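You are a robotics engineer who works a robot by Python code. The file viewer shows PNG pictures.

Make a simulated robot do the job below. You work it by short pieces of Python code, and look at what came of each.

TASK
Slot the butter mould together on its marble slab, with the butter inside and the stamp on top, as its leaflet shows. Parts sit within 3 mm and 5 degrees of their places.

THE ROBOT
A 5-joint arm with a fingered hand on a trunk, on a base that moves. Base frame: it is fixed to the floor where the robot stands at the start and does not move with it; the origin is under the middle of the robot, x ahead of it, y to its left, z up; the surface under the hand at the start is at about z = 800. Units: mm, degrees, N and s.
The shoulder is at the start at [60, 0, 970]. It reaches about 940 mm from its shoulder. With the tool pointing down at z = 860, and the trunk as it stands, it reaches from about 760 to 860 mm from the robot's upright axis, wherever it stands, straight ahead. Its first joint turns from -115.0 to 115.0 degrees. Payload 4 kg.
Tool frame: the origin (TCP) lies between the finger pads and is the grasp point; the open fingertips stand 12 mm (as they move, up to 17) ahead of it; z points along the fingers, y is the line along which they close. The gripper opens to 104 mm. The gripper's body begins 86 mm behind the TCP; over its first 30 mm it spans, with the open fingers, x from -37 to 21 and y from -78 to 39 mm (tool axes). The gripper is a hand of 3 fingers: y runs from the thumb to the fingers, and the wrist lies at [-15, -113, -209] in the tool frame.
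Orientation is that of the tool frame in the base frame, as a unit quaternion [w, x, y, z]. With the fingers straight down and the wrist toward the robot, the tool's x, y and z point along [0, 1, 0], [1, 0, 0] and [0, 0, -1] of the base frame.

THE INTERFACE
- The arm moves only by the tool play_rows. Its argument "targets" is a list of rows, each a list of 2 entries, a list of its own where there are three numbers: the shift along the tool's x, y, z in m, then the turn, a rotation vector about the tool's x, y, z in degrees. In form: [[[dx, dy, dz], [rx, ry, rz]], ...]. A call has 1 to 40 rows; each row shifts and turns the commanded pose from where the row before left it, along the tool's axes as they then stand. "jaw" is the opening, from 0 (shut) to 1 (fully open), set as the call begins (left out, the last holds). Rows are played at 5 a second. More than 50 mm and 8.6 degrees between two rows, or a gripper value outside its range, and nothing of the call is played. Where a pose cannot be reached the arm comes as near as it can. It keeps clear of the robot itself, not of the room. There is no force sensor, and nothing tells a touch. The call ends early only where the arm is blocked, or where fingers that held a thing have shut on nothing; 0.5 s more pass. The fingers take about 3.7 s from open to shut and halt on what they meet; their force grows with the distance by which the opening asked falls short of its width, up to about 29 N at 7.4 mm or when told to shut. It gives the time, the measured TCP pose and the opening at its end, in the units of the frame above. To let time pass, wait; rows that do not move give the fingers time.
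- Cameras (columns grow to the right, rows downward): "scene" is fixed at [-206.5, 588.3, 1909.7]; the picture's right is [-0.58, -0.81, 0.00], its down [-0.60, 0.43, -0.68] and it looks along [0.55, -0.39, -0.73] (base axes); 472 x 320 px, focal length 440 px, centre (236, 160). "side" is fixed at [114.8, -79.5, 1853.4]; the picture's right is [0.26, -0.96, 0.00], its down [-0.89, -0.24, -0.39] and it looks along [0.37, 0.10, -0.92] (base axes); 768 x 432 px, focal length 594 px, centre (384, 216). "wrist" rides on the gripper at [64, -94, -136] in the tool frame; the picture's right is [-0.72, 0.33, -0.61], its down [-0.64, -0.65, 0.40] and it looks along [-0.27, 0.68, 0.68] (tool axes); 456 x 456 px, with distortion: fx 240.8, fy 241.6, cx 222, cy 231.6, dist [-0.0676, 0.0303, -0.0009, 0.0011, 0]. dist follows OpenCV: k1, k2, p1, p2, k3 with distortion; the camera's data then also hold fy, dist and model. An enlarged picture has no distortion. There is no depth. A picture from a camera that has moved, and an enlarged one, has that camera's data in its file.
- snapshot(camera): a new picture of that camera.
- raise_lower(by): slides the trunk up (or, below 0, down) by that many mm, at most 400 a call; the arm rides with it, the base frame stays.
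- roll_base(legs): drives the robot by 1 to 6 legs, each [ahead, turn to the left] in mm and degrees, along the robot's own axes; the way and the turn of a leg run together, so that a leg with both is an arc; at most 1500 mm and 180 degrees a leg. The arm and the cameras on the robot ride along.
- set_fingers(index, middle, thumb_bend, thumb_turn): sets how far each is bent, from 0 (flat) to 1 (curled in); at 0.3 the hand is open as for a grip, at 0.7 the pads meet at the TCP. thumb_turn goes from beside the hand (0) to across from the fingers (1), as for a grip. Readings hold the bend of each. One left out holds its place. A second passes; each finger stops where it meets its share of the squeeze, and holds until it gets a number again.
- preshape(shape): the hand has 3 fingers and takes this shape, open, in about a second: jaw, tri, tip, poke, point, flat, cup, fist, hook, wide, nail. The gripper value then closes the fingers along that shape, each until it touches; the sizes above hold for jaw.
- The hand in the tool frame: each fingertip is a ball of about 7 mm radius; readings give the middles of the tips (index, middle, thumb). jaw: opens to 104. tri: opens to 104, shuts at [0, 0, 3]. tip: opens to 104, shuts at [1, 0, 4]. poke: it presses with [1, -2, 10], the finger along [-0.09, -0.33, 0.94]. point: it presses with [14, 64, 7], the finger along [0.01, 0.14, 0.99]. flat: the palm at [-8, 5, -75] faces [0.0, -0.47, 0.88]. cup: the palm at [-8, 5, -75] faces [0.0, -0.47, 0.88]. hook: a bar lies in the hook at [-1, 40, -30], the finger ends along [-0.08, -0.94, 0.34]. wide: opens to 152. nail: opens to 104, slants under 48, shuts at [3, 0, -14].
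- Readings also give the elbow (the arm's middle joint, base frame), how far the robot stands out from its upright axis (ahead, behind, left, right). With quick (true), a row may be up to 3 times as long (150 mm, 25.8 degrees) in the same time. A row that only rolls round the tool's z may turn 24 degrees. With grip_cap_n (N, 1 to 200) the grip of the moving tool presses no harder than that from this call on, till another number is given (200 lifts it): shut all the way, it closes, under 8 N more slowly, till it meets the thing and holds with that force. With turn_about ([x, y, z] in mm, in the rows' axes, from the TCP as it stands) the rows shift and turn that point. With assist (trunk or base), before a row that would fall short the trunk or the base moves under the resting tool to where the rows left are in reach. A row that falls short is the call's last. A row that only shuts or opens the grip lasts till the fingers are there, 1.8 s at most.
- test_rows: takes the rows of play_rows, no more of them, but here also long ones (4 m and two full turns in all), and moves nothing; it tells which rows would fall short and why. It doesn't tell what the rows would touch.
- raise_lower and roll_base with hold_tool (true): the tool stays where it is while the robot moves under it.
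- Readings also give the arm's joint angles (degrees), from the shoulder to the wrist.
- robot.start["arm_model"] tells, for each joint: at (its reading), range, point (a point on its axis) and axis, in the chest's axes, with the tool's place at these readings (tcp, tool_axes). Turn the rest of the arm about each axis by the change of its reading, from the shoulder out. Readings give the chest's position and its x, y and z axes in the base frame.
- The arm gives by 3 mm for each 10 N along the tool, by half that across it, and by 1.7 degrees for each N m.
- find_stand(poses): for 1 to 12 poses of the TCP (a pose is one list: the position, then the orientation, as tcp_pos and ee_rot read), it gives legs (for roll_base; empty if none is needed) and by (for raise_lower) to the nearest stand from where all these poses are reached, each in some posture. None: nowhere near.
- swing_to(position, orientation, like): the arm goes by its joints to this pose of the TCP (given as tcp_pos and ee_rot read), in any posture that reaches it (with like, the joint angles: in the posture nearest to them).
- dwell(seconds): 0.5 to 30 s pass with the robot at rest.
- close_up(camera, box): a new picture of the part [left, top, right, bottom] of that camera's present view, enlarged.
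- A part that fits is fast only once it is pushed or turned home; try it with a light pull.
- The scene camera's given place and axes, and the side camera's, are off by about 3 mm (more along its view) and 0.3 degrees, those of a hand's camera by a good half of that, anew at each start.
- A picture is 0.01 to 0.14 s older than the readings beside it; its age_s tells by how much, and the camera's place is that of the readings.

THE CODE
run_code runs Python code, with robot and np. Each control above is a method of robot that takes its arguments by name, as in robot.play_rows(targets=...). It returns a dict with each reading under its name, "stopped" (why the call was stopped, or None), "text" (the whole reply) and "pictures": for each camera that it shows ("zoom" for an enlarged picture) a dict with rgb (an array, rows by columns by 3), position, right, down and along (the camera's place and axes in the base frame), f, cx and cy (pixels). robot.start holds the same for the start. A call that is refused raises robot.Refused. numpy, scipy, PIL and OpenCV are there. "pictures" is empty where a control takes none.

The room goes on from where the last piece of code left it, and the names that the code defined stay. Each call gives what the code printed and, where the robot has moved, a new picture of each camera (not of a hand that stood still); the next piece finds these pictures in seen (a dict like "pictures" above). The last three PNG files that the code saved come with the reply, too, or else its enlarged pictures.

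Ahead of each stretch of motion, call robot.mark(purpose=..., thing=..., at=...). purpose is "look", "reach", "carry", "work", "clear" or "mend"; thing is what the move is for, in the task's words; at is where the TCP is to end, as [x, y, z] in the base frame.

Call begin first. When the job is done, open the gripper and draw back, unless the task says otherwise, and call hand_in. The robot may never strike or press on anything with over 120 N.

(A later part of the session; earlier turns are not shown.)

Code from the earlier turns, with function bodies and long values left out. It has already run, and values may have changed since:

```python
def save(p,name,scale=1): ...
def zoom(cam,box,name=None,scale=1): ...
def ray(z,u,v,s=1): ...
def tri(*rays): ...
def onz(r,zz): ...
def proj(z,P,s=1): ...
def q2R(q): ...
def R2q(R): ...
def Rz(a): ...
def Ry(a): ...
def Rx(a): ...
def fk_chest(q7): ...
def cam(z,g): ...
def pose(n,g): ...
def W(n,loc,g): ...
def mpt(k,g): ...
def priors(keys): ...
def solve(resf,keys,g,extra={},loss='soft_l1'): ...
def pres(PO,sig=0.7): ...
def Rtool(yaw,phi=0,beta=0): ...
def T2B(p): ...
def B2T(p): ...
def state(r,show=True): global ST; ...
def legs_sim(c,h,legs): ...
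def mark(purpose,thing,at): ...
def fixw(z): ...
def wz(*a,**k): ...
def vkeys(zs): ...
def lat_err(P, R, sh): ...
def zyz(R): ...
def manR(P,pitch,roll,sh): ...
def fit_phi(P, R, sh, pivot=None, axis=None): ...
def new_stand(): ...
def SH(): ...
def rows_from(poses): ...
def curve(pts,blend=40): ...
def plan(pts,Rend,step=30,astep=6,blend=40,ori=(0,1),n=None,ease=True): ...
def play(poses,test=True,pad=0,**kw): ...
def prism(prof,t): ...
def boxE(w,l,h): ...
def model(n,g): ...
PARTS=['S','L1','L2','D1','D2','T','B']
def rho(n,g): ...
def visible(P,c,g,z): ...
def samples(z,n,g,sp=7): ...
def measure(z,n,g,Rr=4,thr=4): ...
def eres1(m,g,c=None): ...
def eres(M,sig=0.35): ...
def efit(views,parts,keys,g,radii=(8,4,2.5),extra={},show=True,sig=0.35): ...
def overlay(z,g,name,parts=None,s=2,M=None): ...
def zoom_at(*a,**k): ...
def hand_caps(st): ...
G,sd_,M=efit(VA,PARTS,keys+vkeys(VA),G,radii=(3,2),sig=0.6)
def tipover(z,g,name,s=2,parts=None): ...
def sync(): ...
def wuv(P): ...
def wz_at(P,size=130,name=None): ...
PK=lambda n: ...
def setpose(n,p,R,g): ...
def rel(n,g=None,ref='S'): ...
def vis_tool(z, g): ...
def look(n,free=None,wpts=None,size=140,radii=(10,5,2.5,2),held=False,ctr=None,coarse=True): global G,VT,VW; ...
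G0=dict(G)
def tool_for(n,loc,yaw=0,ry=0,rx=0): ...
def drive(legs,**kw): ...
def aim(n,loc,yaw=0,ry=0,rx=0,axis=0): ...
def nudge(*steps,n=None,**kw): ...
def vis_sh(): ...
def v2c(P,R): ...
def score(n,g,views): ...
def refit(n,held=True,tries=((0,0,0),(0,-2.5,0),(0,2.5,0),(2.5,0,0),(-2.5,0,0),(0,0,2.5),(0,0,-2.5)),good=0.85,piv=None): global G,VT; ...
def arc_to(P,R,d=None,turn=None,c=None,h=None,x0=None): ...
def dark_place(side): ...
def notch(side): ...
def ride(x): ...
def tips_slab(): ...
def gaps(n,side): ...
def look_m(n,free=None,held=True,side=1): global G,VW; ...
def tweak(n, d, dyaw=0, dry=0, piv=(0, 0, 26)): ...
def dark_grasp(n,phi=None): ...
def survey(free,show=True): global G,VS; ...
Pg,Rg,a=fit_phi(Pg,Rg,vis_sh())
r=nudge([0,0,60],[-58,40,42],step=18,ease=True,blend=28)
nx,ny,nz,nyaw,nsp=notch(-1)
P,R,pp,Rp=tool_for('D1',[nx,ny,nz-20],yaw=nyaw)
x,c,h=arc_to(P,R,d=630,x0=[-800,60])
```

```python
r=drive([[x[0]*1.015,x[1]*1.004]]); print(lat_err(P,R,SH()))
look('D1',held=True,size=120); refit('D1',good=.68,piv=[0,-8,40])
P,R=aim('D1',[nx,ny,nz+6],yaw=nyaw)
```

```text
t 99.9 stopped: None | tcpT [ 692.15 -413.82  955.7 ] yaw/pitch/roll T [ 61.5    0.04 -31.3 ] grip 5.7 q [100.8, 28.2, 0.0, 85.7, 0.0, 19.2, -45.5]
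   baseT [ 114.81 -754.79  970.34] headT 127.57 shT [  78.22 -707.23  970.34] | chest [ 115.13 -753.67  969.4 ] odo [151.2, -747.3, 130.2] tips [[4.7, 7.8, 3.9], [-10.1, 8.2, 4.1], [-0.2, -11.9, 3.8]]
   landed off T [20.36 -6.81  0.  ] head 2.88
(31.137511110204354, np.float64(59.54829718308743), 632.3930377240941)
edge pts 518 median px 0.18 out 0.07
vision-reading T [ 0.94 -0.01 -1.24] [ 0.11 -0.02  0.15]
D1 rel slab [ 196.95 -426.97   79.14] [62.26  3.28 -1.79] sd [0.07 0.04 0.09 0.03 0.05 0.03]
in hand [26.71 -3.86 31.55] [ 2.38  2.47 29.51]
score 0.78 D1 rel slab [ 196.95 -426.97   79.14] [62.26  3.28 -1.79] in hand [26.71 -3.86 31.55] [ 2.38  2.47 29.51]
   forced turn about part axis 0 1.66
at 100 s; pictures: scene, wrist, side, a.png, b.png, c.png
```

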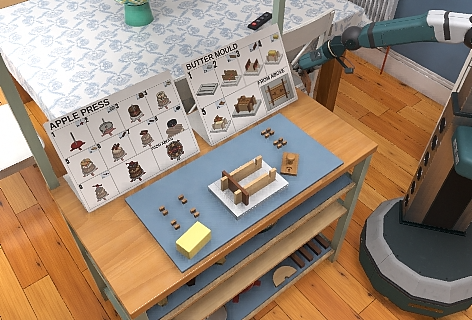

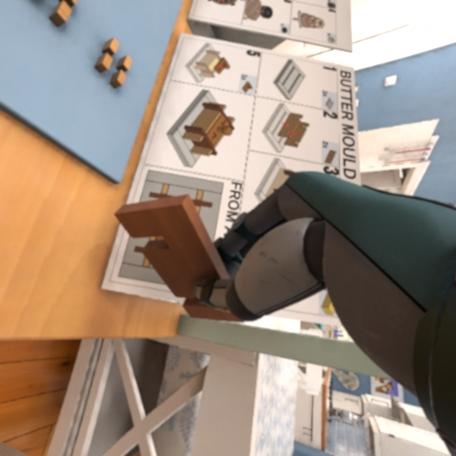

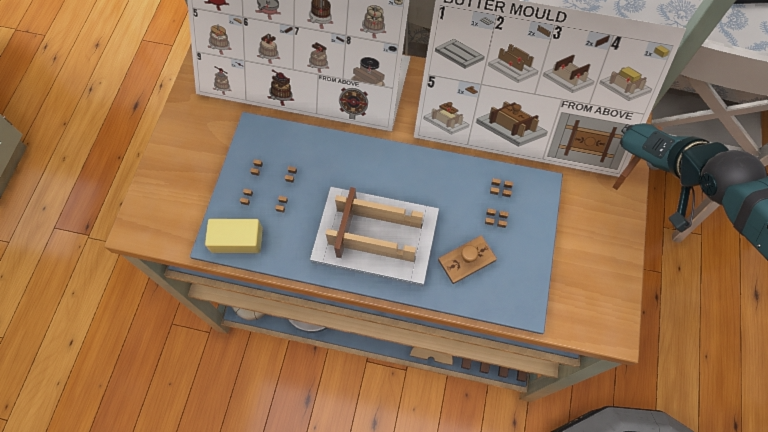

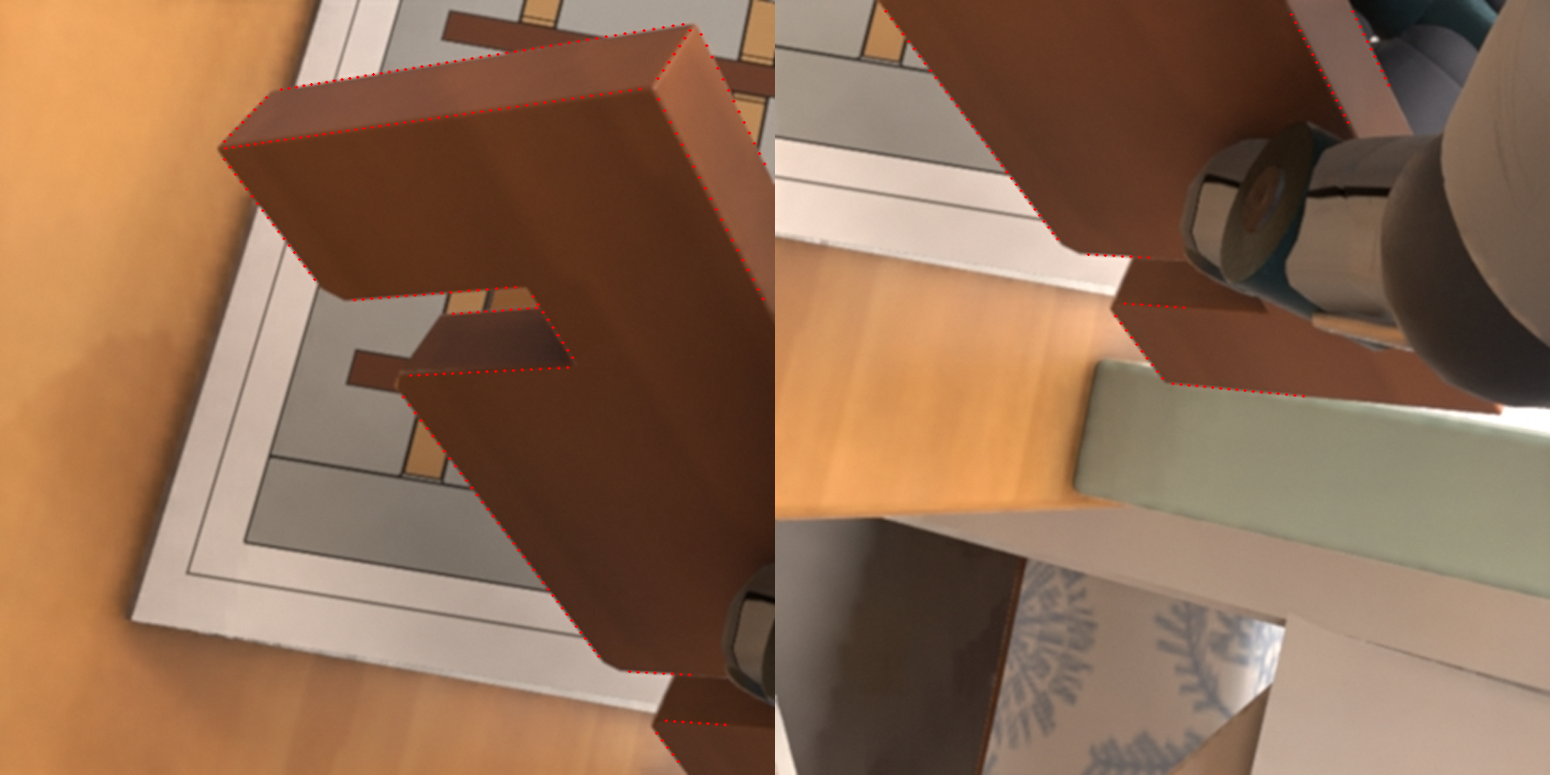

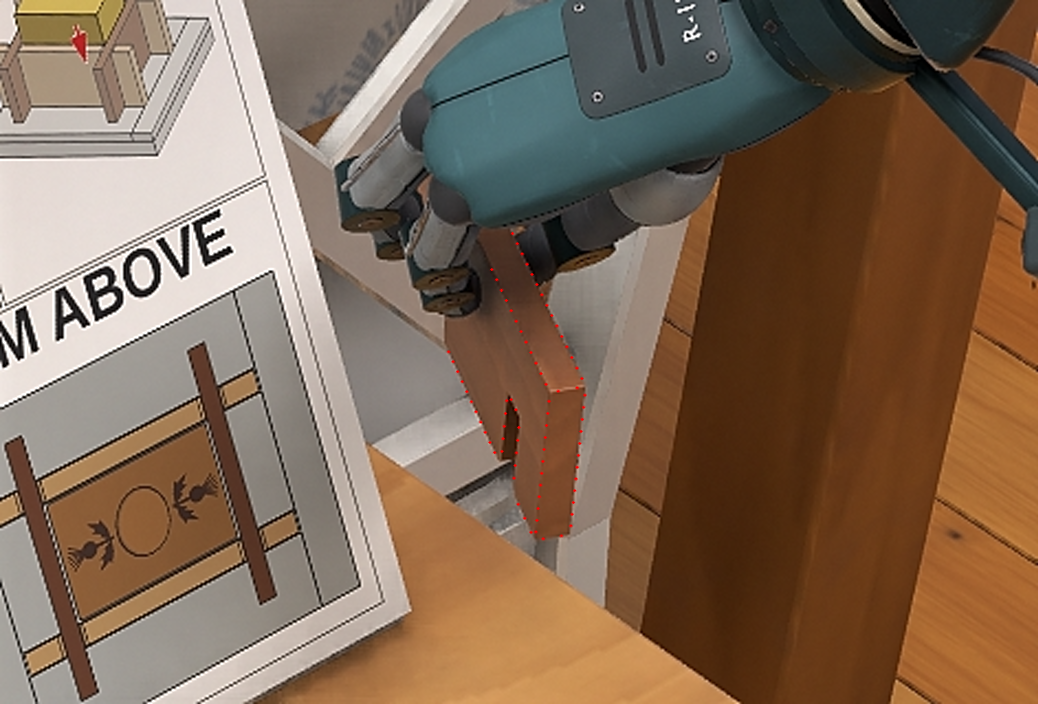

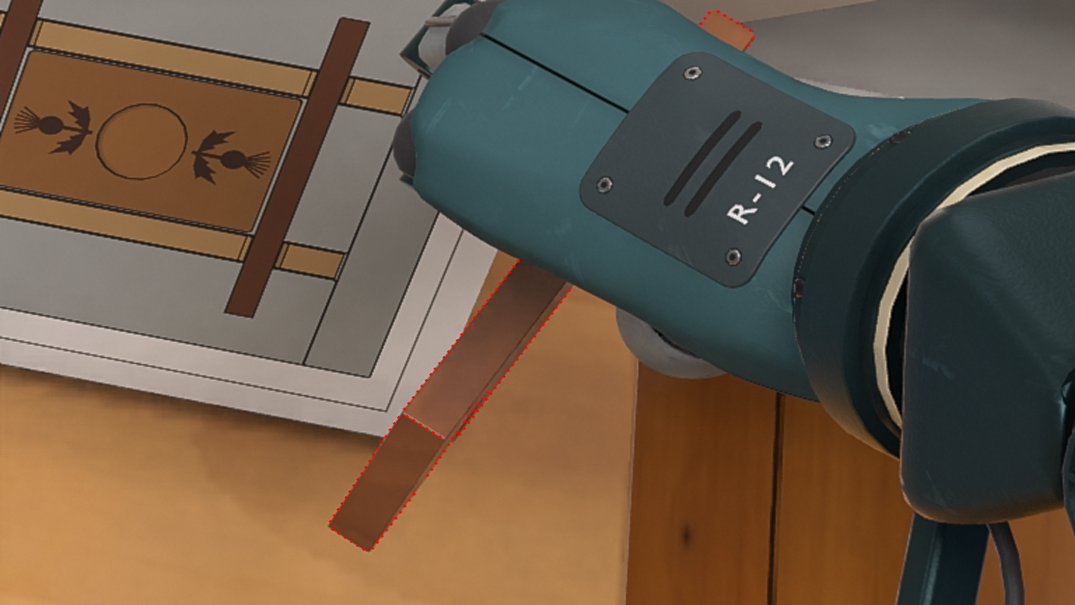

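```python
P,R,pp,Rp=tool_for('D1',[nx,ny,nz+18],yaw=nyaw)
e,az,d=lat_err(P,R,vis_sh()); leg=e/np.sin(np.radians(ST['h']-az)); print(e,leg)
P=P-Rz(ST['h'])@[30,0,0]; P,R,a=fit_phi(P,R,vis_sh()); print(a); P,R=v2c(P,R)
r=play(plan([P],R,step=30,astep=4))
look('D1',held=True,size=120); refit('D1',good=.68,piv=[0,-8,40])
P,R,pp,Rp=tool_for('D1',[nx,ny,nz-20],yaw=nyaw)
e,az,d=lat_err(P,R,vis_sh()); leg=e/np.sin(np.radians(ST['h']-az)); print(e,leg)
```

```text
19.577200436255367 20.86227216244496
-0.7417700695121712
t 104.0 stopped: None | tcpT [511.46 -60.72 945.9 ] yaw/pitch/roll T [ 88.98  -3.17 -29.85] grip 5.7 q [70.5, 46.2, 0.0, 57.8, 0.0, 27.2, -41.4]
   baseT [ 115.32 -753.79  969.79] headT 127.55 shT [  78.75 -706.22  969.79] | chest [ 115.03 -753.66  969.4 ] odo [151.2, -747.3, 130.2] tips [[4.7, 7.8, 3.9], [-11.5, 9.9, 4.3], [-1.2, -11.9, 3.2]]
   rows 18 meas-cmd T [-1.03  2.06 -0.53] [-0.04  0.31 -0.12]
edge pts 1614 median px 0.15 out 0.05
vision-reading T [ 0.9  -1.03 -0.52] [0.11 0.04 0.14]
D1 rel slab [ 17.21 -76.65  70.35] [91.49  1.32 -0.14] sd [0.02 0.01 0.03 0.01 0.02 0.02]
in hand [26.37 -4.88 31.38] [ 4.46  2.75 29.82]
score 0.80 D1 rel slab [ 17.21 -76.65  70.35] [91.49  1.32 -0.14] in hand [26.37 -4.88 31.38] [ 4.46  2.75 29.82]
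36.886839623099505 39.013856887571784
at 104 s; pictures: scene, wrist, side, a.png, b.png, c.png
```

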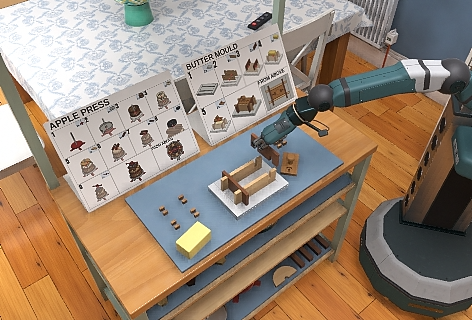

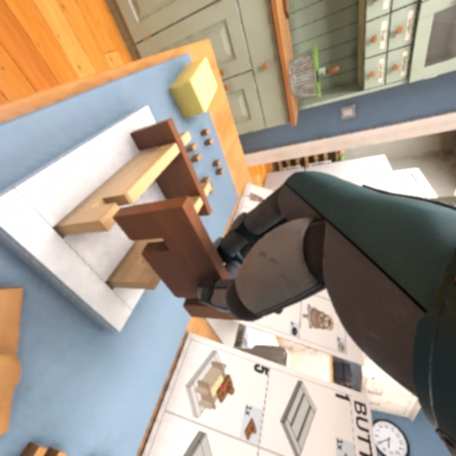

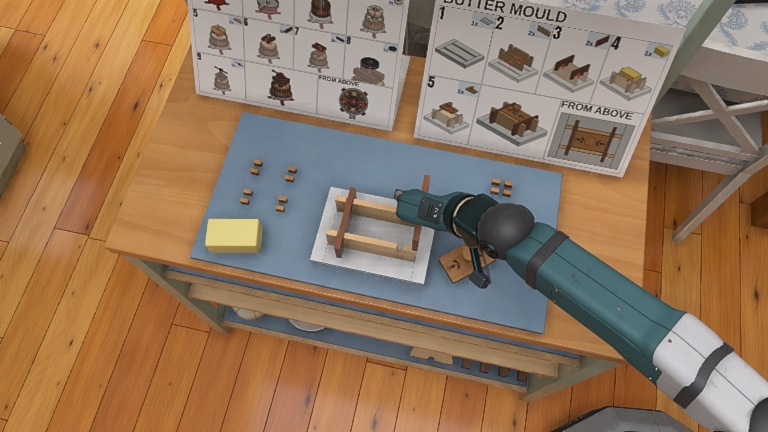

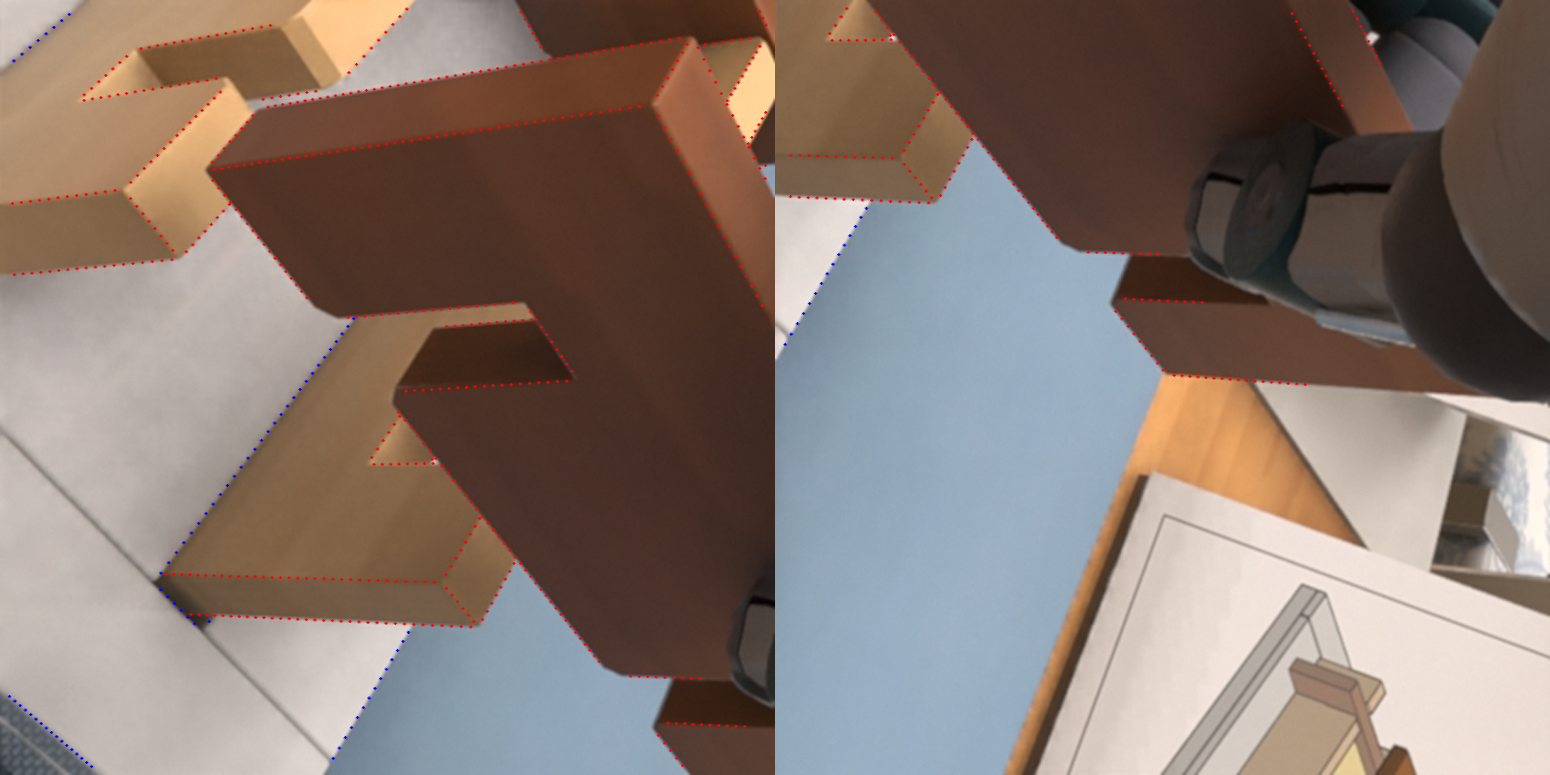

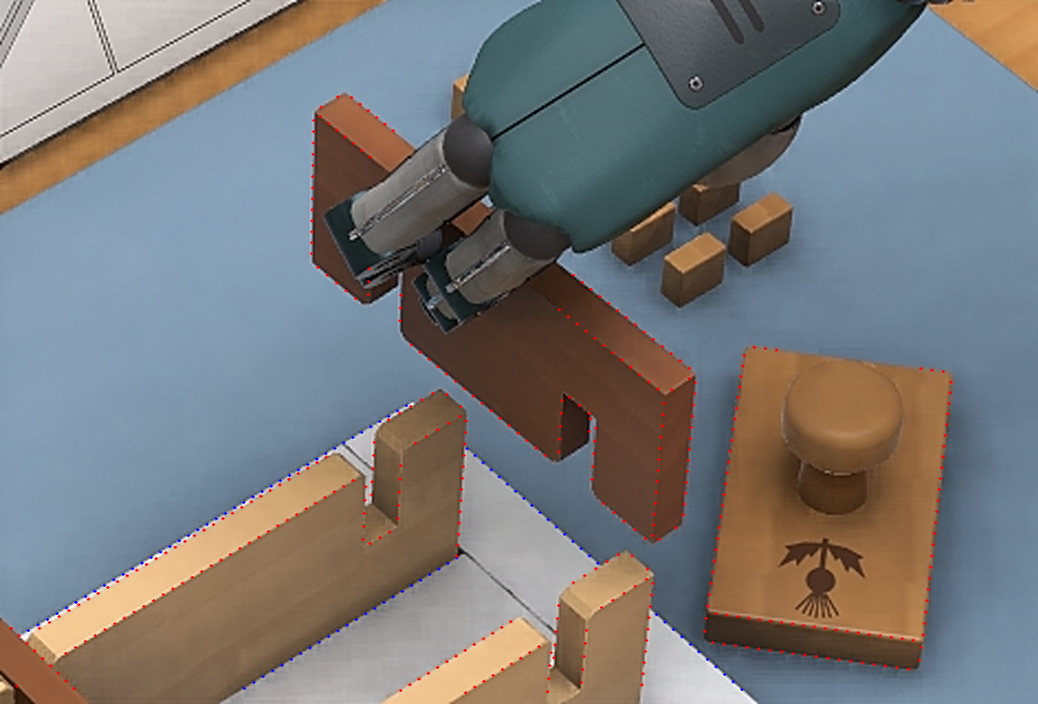

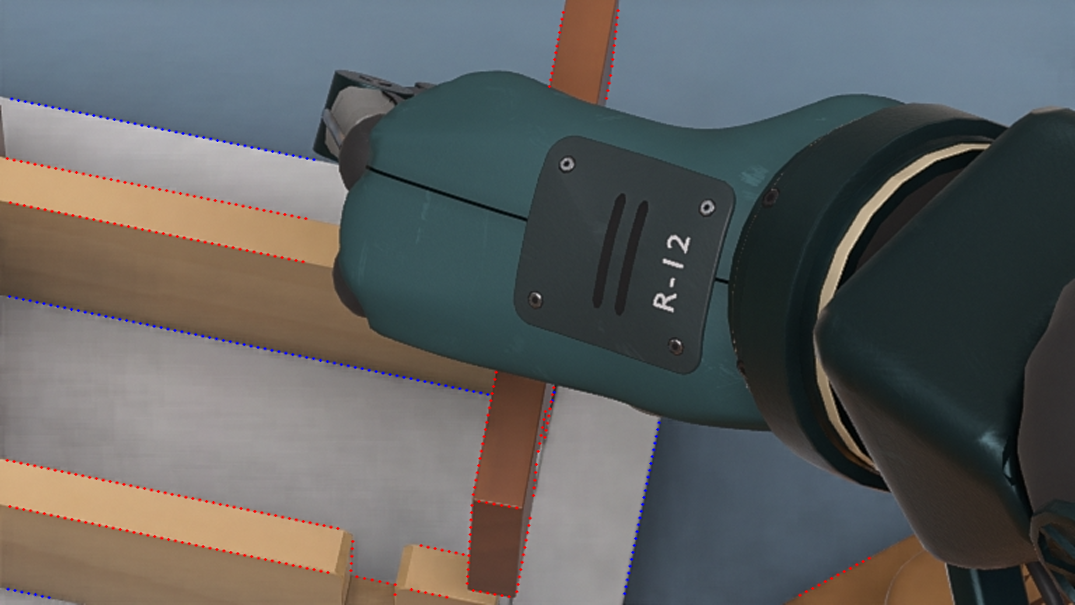

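```python
r=drive([[35,0]])
look_m('D1',free=['D1'],side=-1)
P,R=aim('D1',[nx,ny,nz-10],yaw=nyaw)
```

```text
t 105.3 stopped: None | tcpT [490.42 -33.61 945.3 ] yaw/pitch/roll T [ 88.98  -3.17 -29.85] grip 5.6 q [70.5, 46.2, 0.0, 57.9, 0.0, 27.1, -41.4]
   baseT [  94.33 -726.61  969.81] headT 127.55 shT [  57.76 -679.04  969.81] | chest [  93.8  -726.24  970.5 ] odo [127.4, -722.1, 130.5] tips [[4.7, 7.8, 3.9], [-11.5, 9.9, 4.3], [-0.5, -11.9, 2.6]]
   landed off T [ 0.34 -0.57  0.  ] head 0.00
edge pts 3260 median px 0.22 out 0.04
vision-reading T [ 0.86 -0.19 -0.26] [0.16 0.01 0.18]
D1 rel slab [ -3.99 -48.27  69.89] [90.83  0.8  -0.23] sd [0.02 0.01 0.02 0.01 0.01 0.02]
in hand [26.62 -4.54 31.39] [ 3.62  2.69 29.73]
score 0.73 D1 rel slab [ -3.99 -48.27  69.89] [90.83  0.8  -0.23] in hand [26.62 -4.54 31.39] [ 3.62  2.69 29.73]
L2 roof off along/across 4.40 -3.63, below top -43.7 | mouth off along/across 4.05 -3.54
L1 roof off along/across 5.41 -3.67, below top -44.1 | mouth off along/across 5.05 -3.57
[[1.5, -38.1, 105.3], [15.8, -36.7, 113.1], [5.0, -58.0, 107.9]]
   forced turn about part axis 0 -0.23
at 105 s; pictures: scene, wrist, side, a.png, b.png, c.png
```

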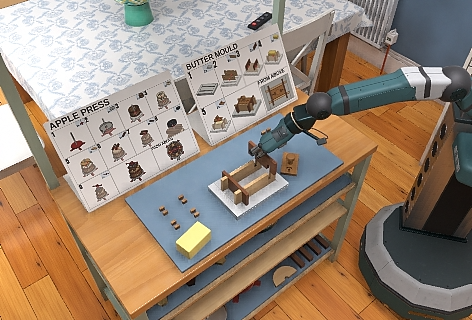

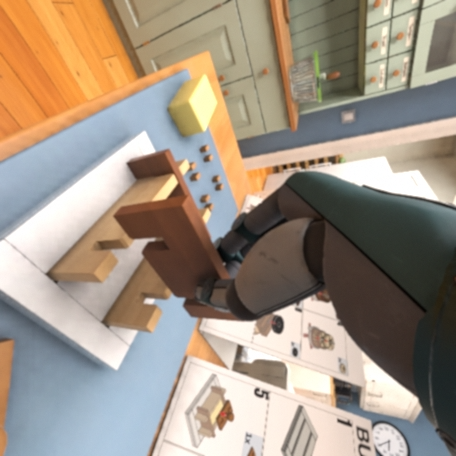

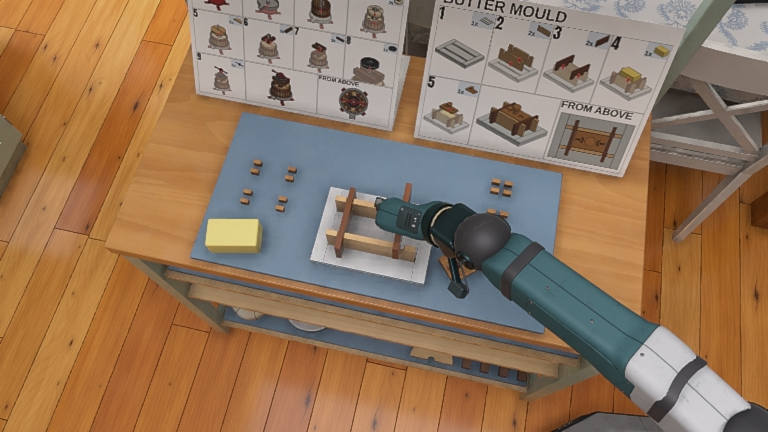

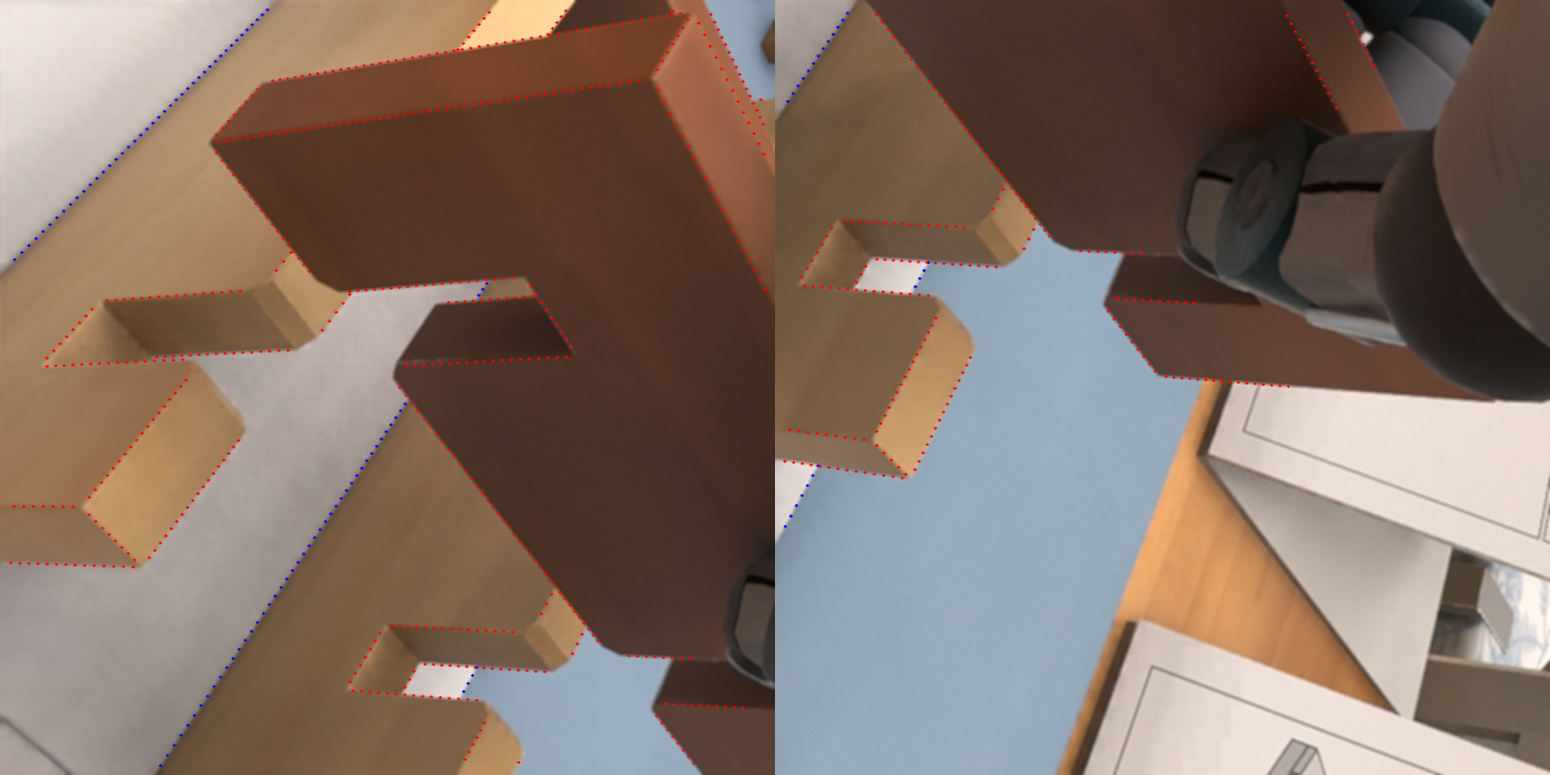

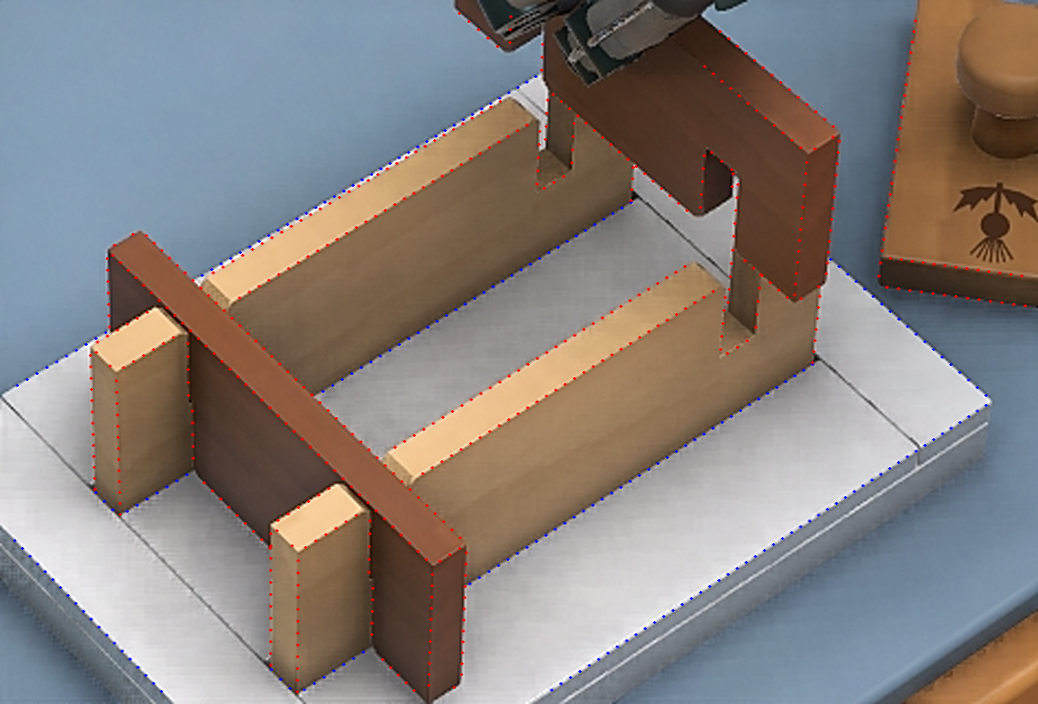

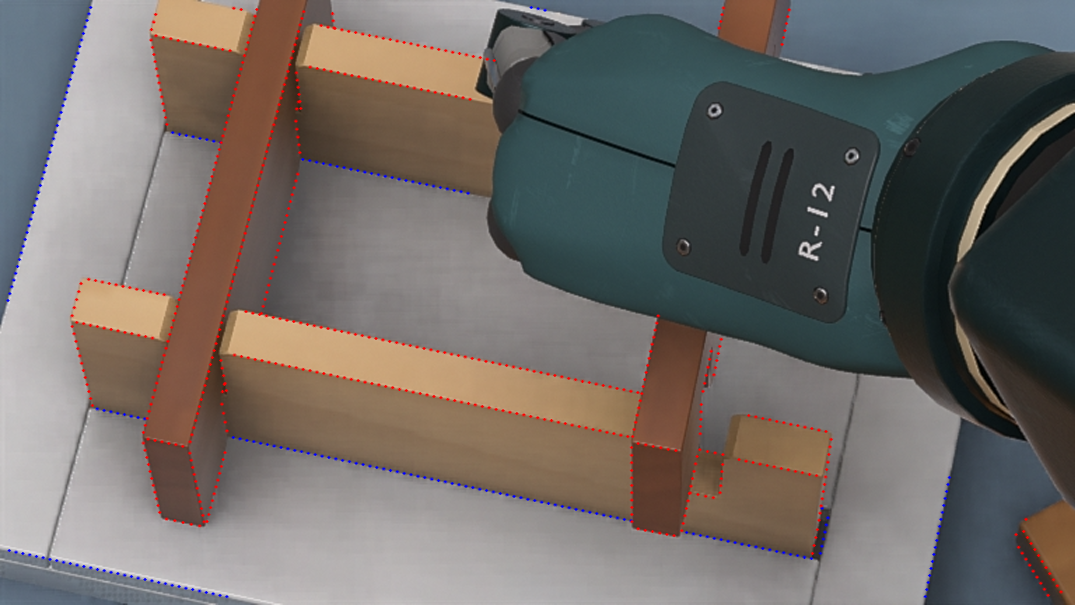

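```python
P,R=aim('D1',[nx,ny,29.5],yaw=nyaw)
r=play(plan([P+[0,0,30],P],R,step=6,blend=5,ori=(0,.3)))
look_m('D1',free=['D1'],side=-1)
```

```text
forced turn about part axis 0 -0.23
t 107.6 stopped: None | tcpT [494.15 -39.01 905.1 ] yaw/pitch/roll T [ 88.19  -3.73 -29.94] grip 5.6 q [71.0, 47.2, 0.0, 63.0, 0.0, 20.5, -41.1]
   baseT [  92.57 -725.76  970.3 ] headT 127.44 shT [  56.09 -678.12  970.3 ] | chest [  93.79 -726.34  970.5 ] odo [127.4, -722.2, 130.5] tips [[4.7, 7.8, 3.9], [-11.5, 9.9, 4.3], [-0.5, -11.9, 2.6]]
   rows 10 meas-cmd T [ 0.12 -0.18  0.17] [-0.24 -0.11  0.04]
edge pts 3190 median px 0.23 out 0.07
vision-reading T [ 1.45 -0.15 -0.25] [0.14 0.05 0.21]
D1 rel slab [  0.14 -53.1   29.82] [90.04  0.02 -0.16] sd [0.02 0.01 0.02 0.01 0.02 0.02]
in hand [26.71 -4.49 31.17] [ 3.49  2.49 29.86]
score 0.64 D1 rel slab [  0.14 -53.1   29.82] [90.04  0.02 -0.16] in hand [26.71 -4.49 31.17] [ 3.49  2.49 29.86]
L2 roof off along/across -0.32 0.51, below top -3.7 | mouth off along/across -0.32 0.56
L1 roof off along/across -0.25 0.48, below top -4.0 | mouth off along/across -0.26 0.54
[[5.9, -43.3, 65.2], [20.2, -42.2, 73.0], [9.2, -63.4, 67.6]]
at 108 s; pictures: scene, wrist, side, a.png, b.png, c.png
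```

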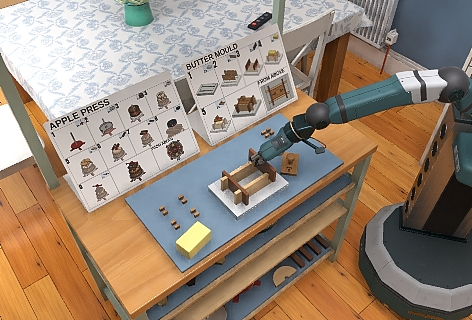

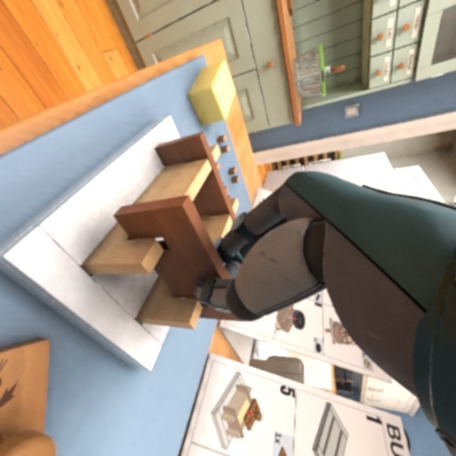

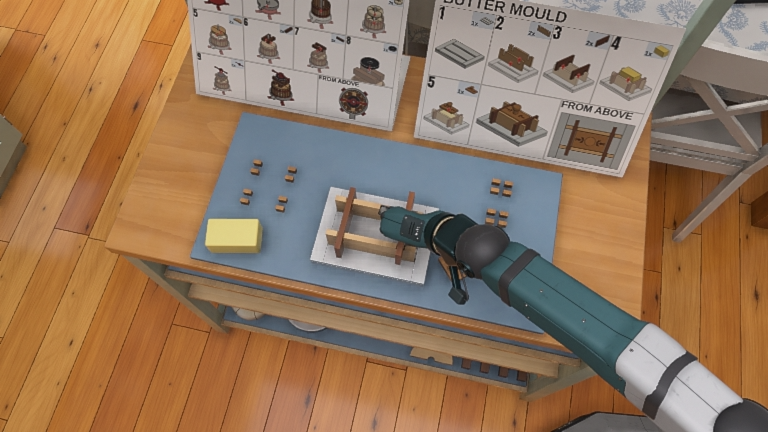

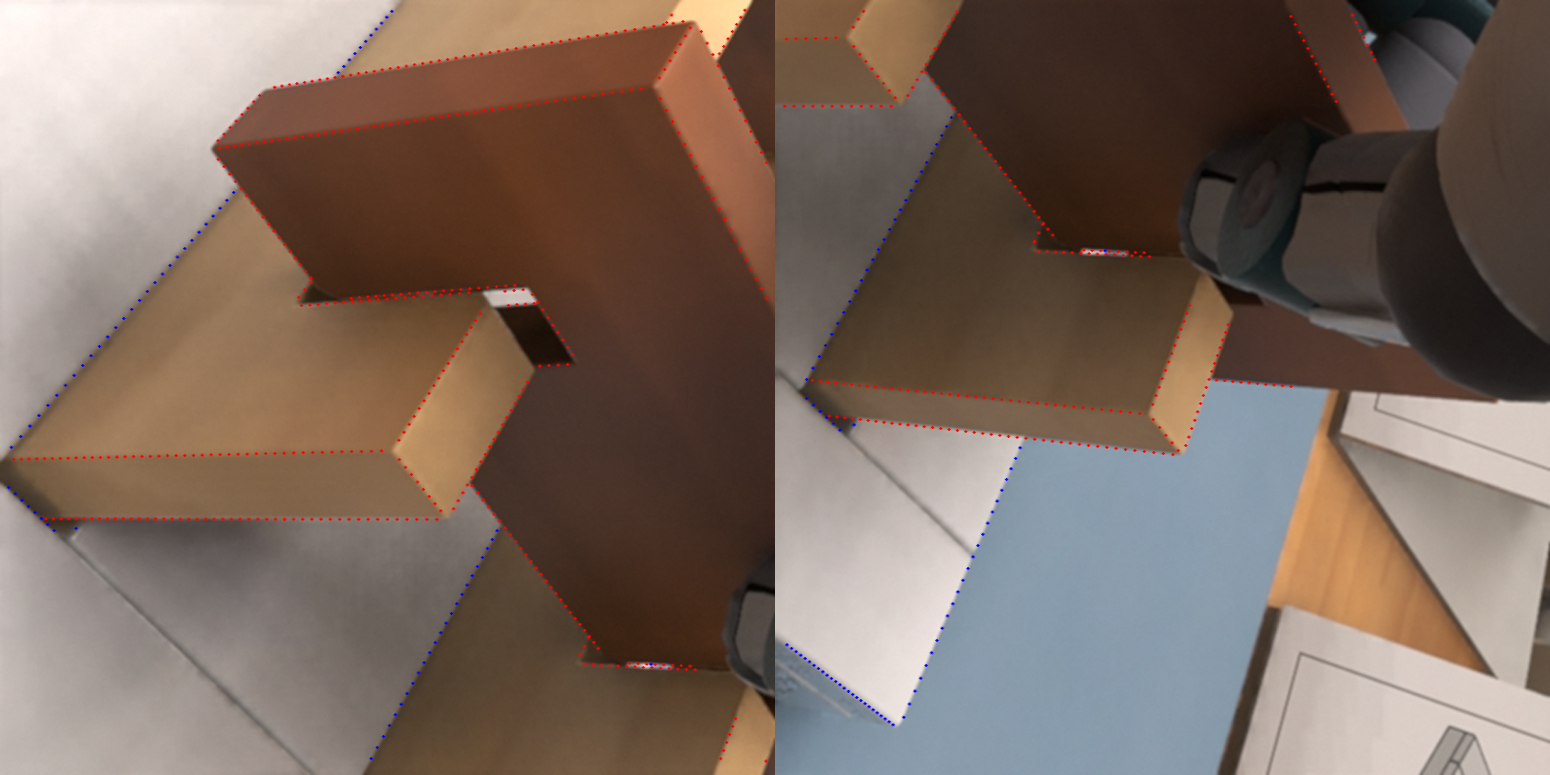

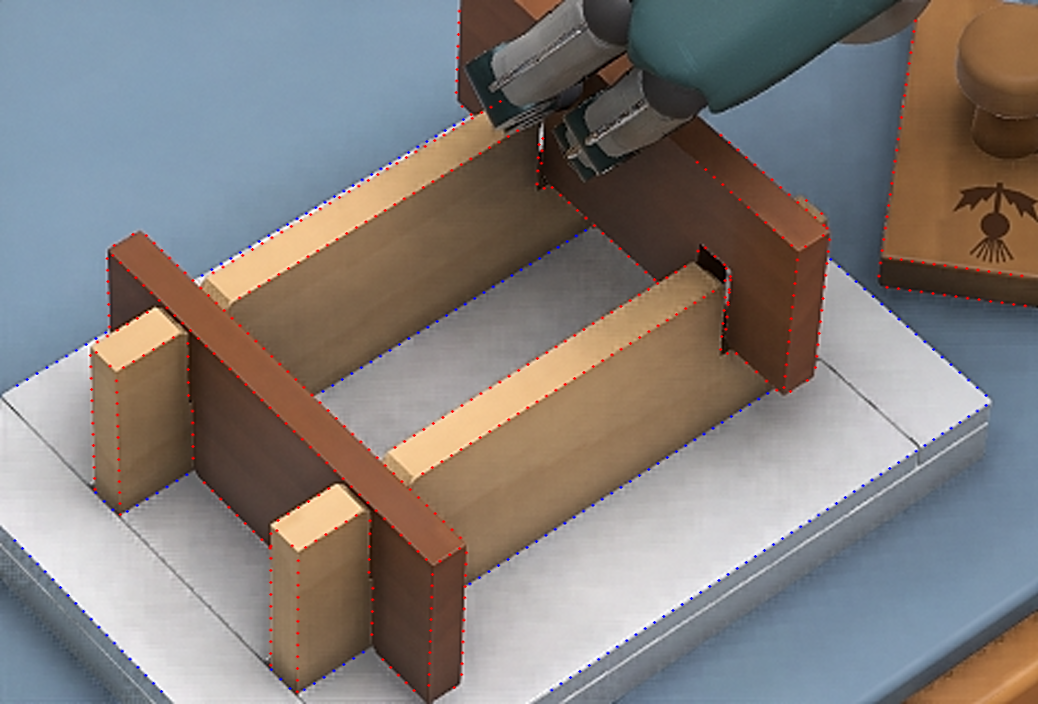

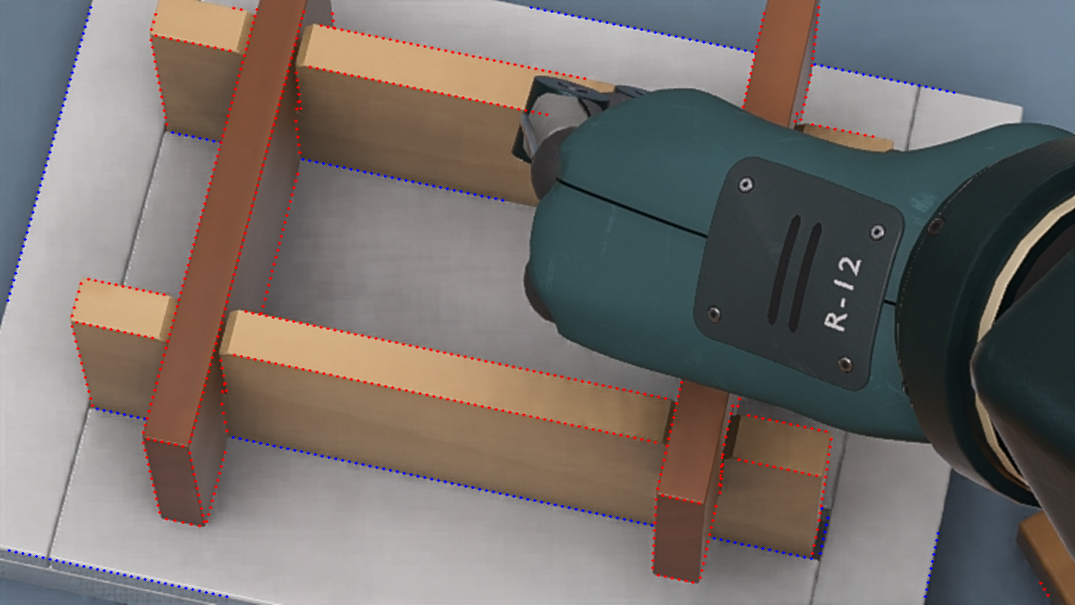

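```python
P,R=tweak('D1',[-0.5,0.35,-9.3])
r=play(plan([P+[0,0,6],P],R,n=4,blend=1,ease=False))
look_m('D1',free=['D1'],side=-1)
```

```text
forced 0.06
t 108.7 stopped: None | tcpT [494.58 -38.43 895.1 ] yaw/pitch/roll T [ 88.3   -3.7  -30.09] grip 5.7 q [70.9, 47.7, 0.0, 63.6, 0.0, 19.4, -41.0]
   baseT [  95.03 -726.49  969.33] headT 127.52 shT [  58.49 -678.9   969.33] | chest [  93.8  -726.24  970.5 ] odo [127.4, -722.2, 130.5] tips [[4.7, 7.8, 3.9], [-11.5, 9.9, 4.3], [-0.5, -11.9, 2.6]]
   rows 4 meas-cmd T [ 1.03  0.05 -0.53] [-0.27 -0.31  0.15]
edge pts 3056 median px 0.23 out 0.06
vision-reading T [ 0.36 -0.15  0.48] [0.19 0.21 0.13]
D1 rel slab [ -0.4  -52.66  20.65] [90.05  0.06 -0.36] sd [0.02 0.01 0.02 0.01 0.02 0.02]
in hand [26.55 -4.64 31.14] [ 3.5   2.54 29.65]
score 0.66 D1 rel slab [ -0.4  -52.66  20.65] [90.05  0.06 -0.36] in hand [26.54 -4.64 31.14] [ 3.5   2.55 29.65]
L2 roof off along/across 0.14 -0.13, below top 5.6 | mouth off along/across 0.12 0.01
L1 roof off along/across 0.21 -0.15, below top 5.1 | mouth off along/across 0.18 0.00
[[5.3, -42.8, 55.9], [19.6, -41.6, 63.8], [8.5, -62.8, 58.3]]
at 109 s; pictures: scene, wrist, side, a.png, b.png, c.png
```

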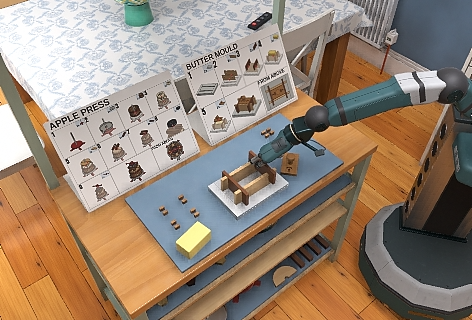

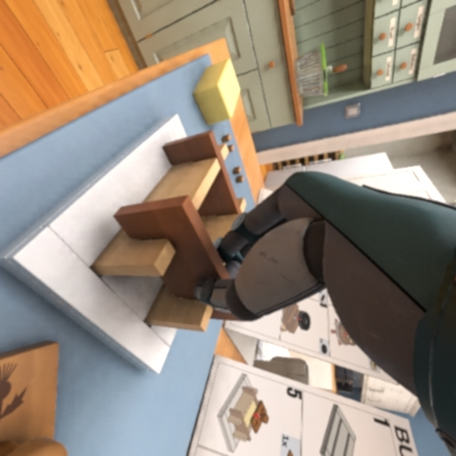

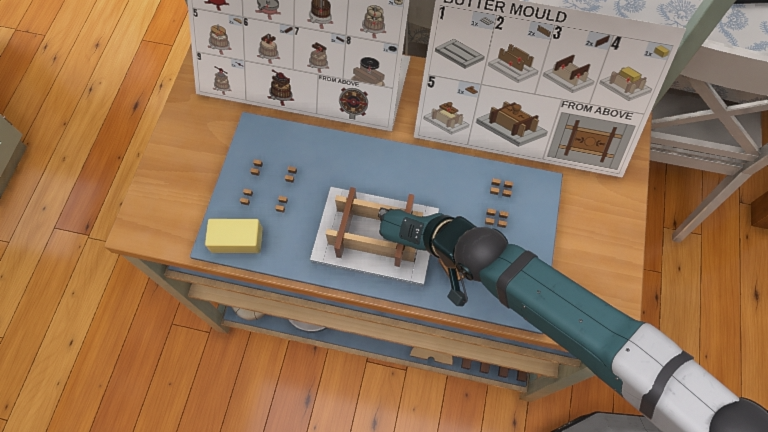

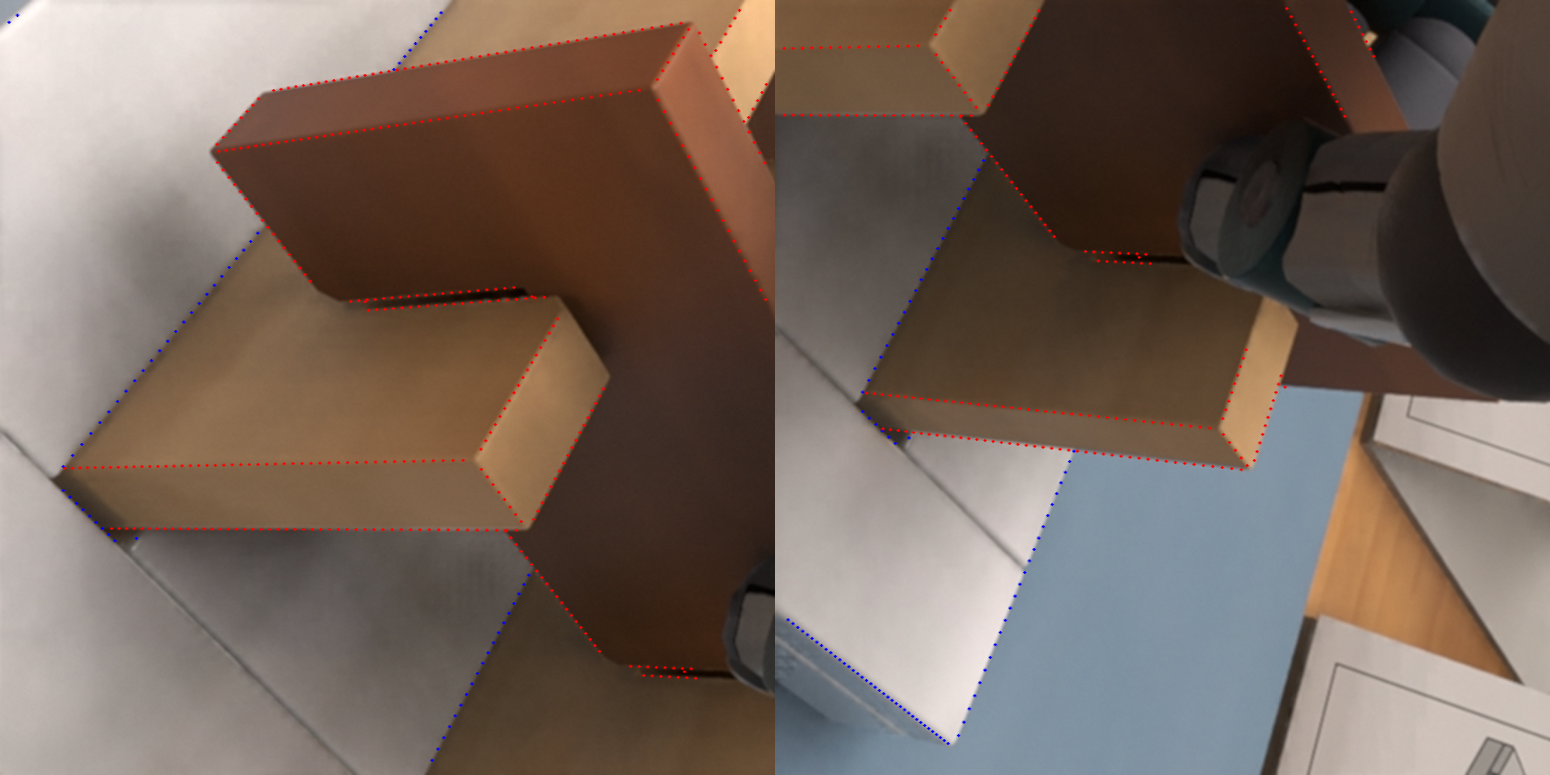

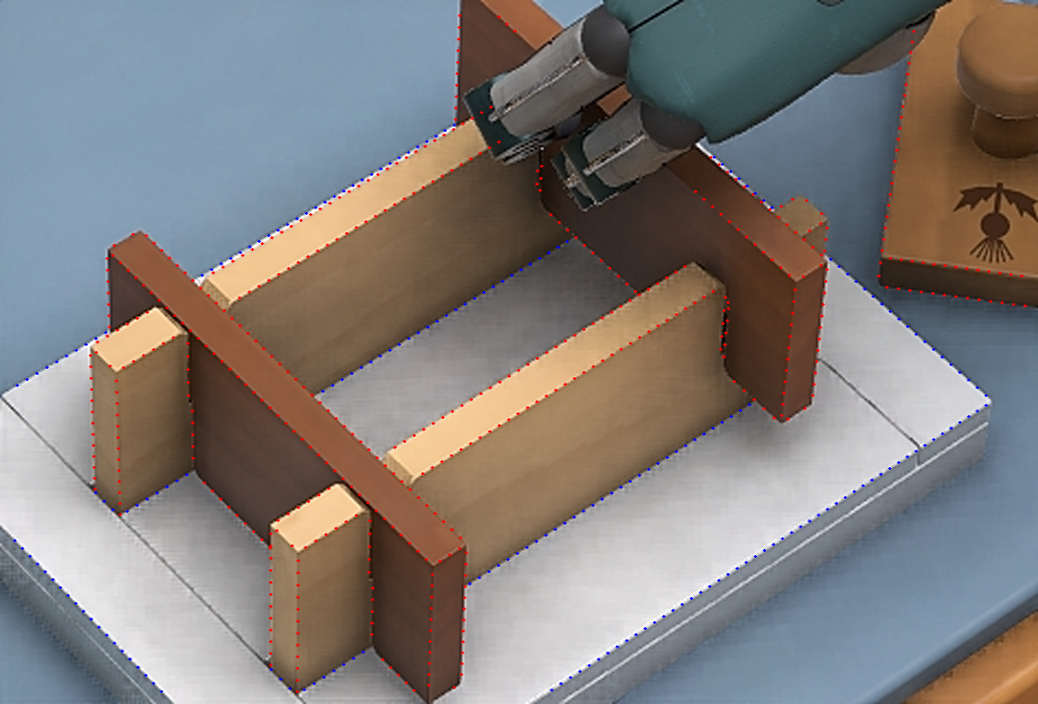

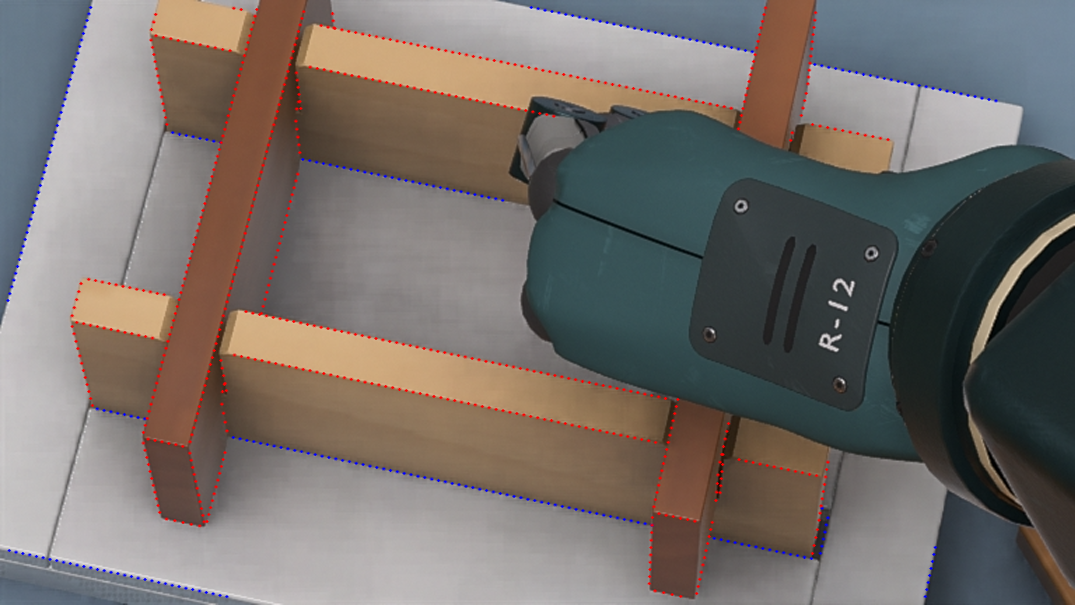

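```python
P,R=tweak('D1',[0,-0.2,-20.7])
r=play(plan([P],R,n=6))
look_m('D1',free=['D1'],side=-1)
```

```text
forced -0.01
t 110.4 stopped: None | tcpT [494.56 -38.93 876.  ] yaw/pitch/roll T [ 88.3   -3.7  -30.09] grip 6.6 q [71.0, 48.8, 0.0, 65.0, 0.0, 16.9, -41.1]
   baseT [  94.59 -725.93  970.47] headT 127.55 shT [  58.02 -678.36  970.47] | chest [  93.79 -726.34  970.5 ] odo [127.4, -722.2, 130.5] tips [[6.1, 8.5, 4.6], [-11.5, 9.9, 4.3], [0.0, -11.4, 2.3]]
   rows 6 meas-cmd T [ 1.01 -0.25  1.07] [-0.27 -0.3   0.15]
edge pts 2864 median px 0.31 out 0.14
vision-reading T [ 0.1  -0.43 -0.21] [ 0.06  0.24 -0.05]
D1 rel slab [ -1.38 -53.52   0.95] [89.83  0.22  0.22] sd [0.02 0.02 0.02 0.02 0.02 0.02]
in hand [27.07 -4.66 30.73] [ 3.48  2.59 30.2 ]
score 0.64 D1 rel slab [ -1.38 -53.52   0.95] [89.83  0.22  0.22] in hand [27.07 -4.66 30.73] [ 3.48  2.59 30.2 ]
L2 roof off along/across -0.52 -0.86, below top 24.9 | mouth off along/across -0.61 -0.98
L1 roof off along/across -0.71 -0.88, below top 25.1 | mouth off along/across -0.81 -0.99
[[4.2, -42.7, 34.8], [19.3, -42.4, 43.9], [7.6, -63.1, 38.6]]
at 110 s; pictures: scene, wrist, side, a.png, b.png, c.png
```

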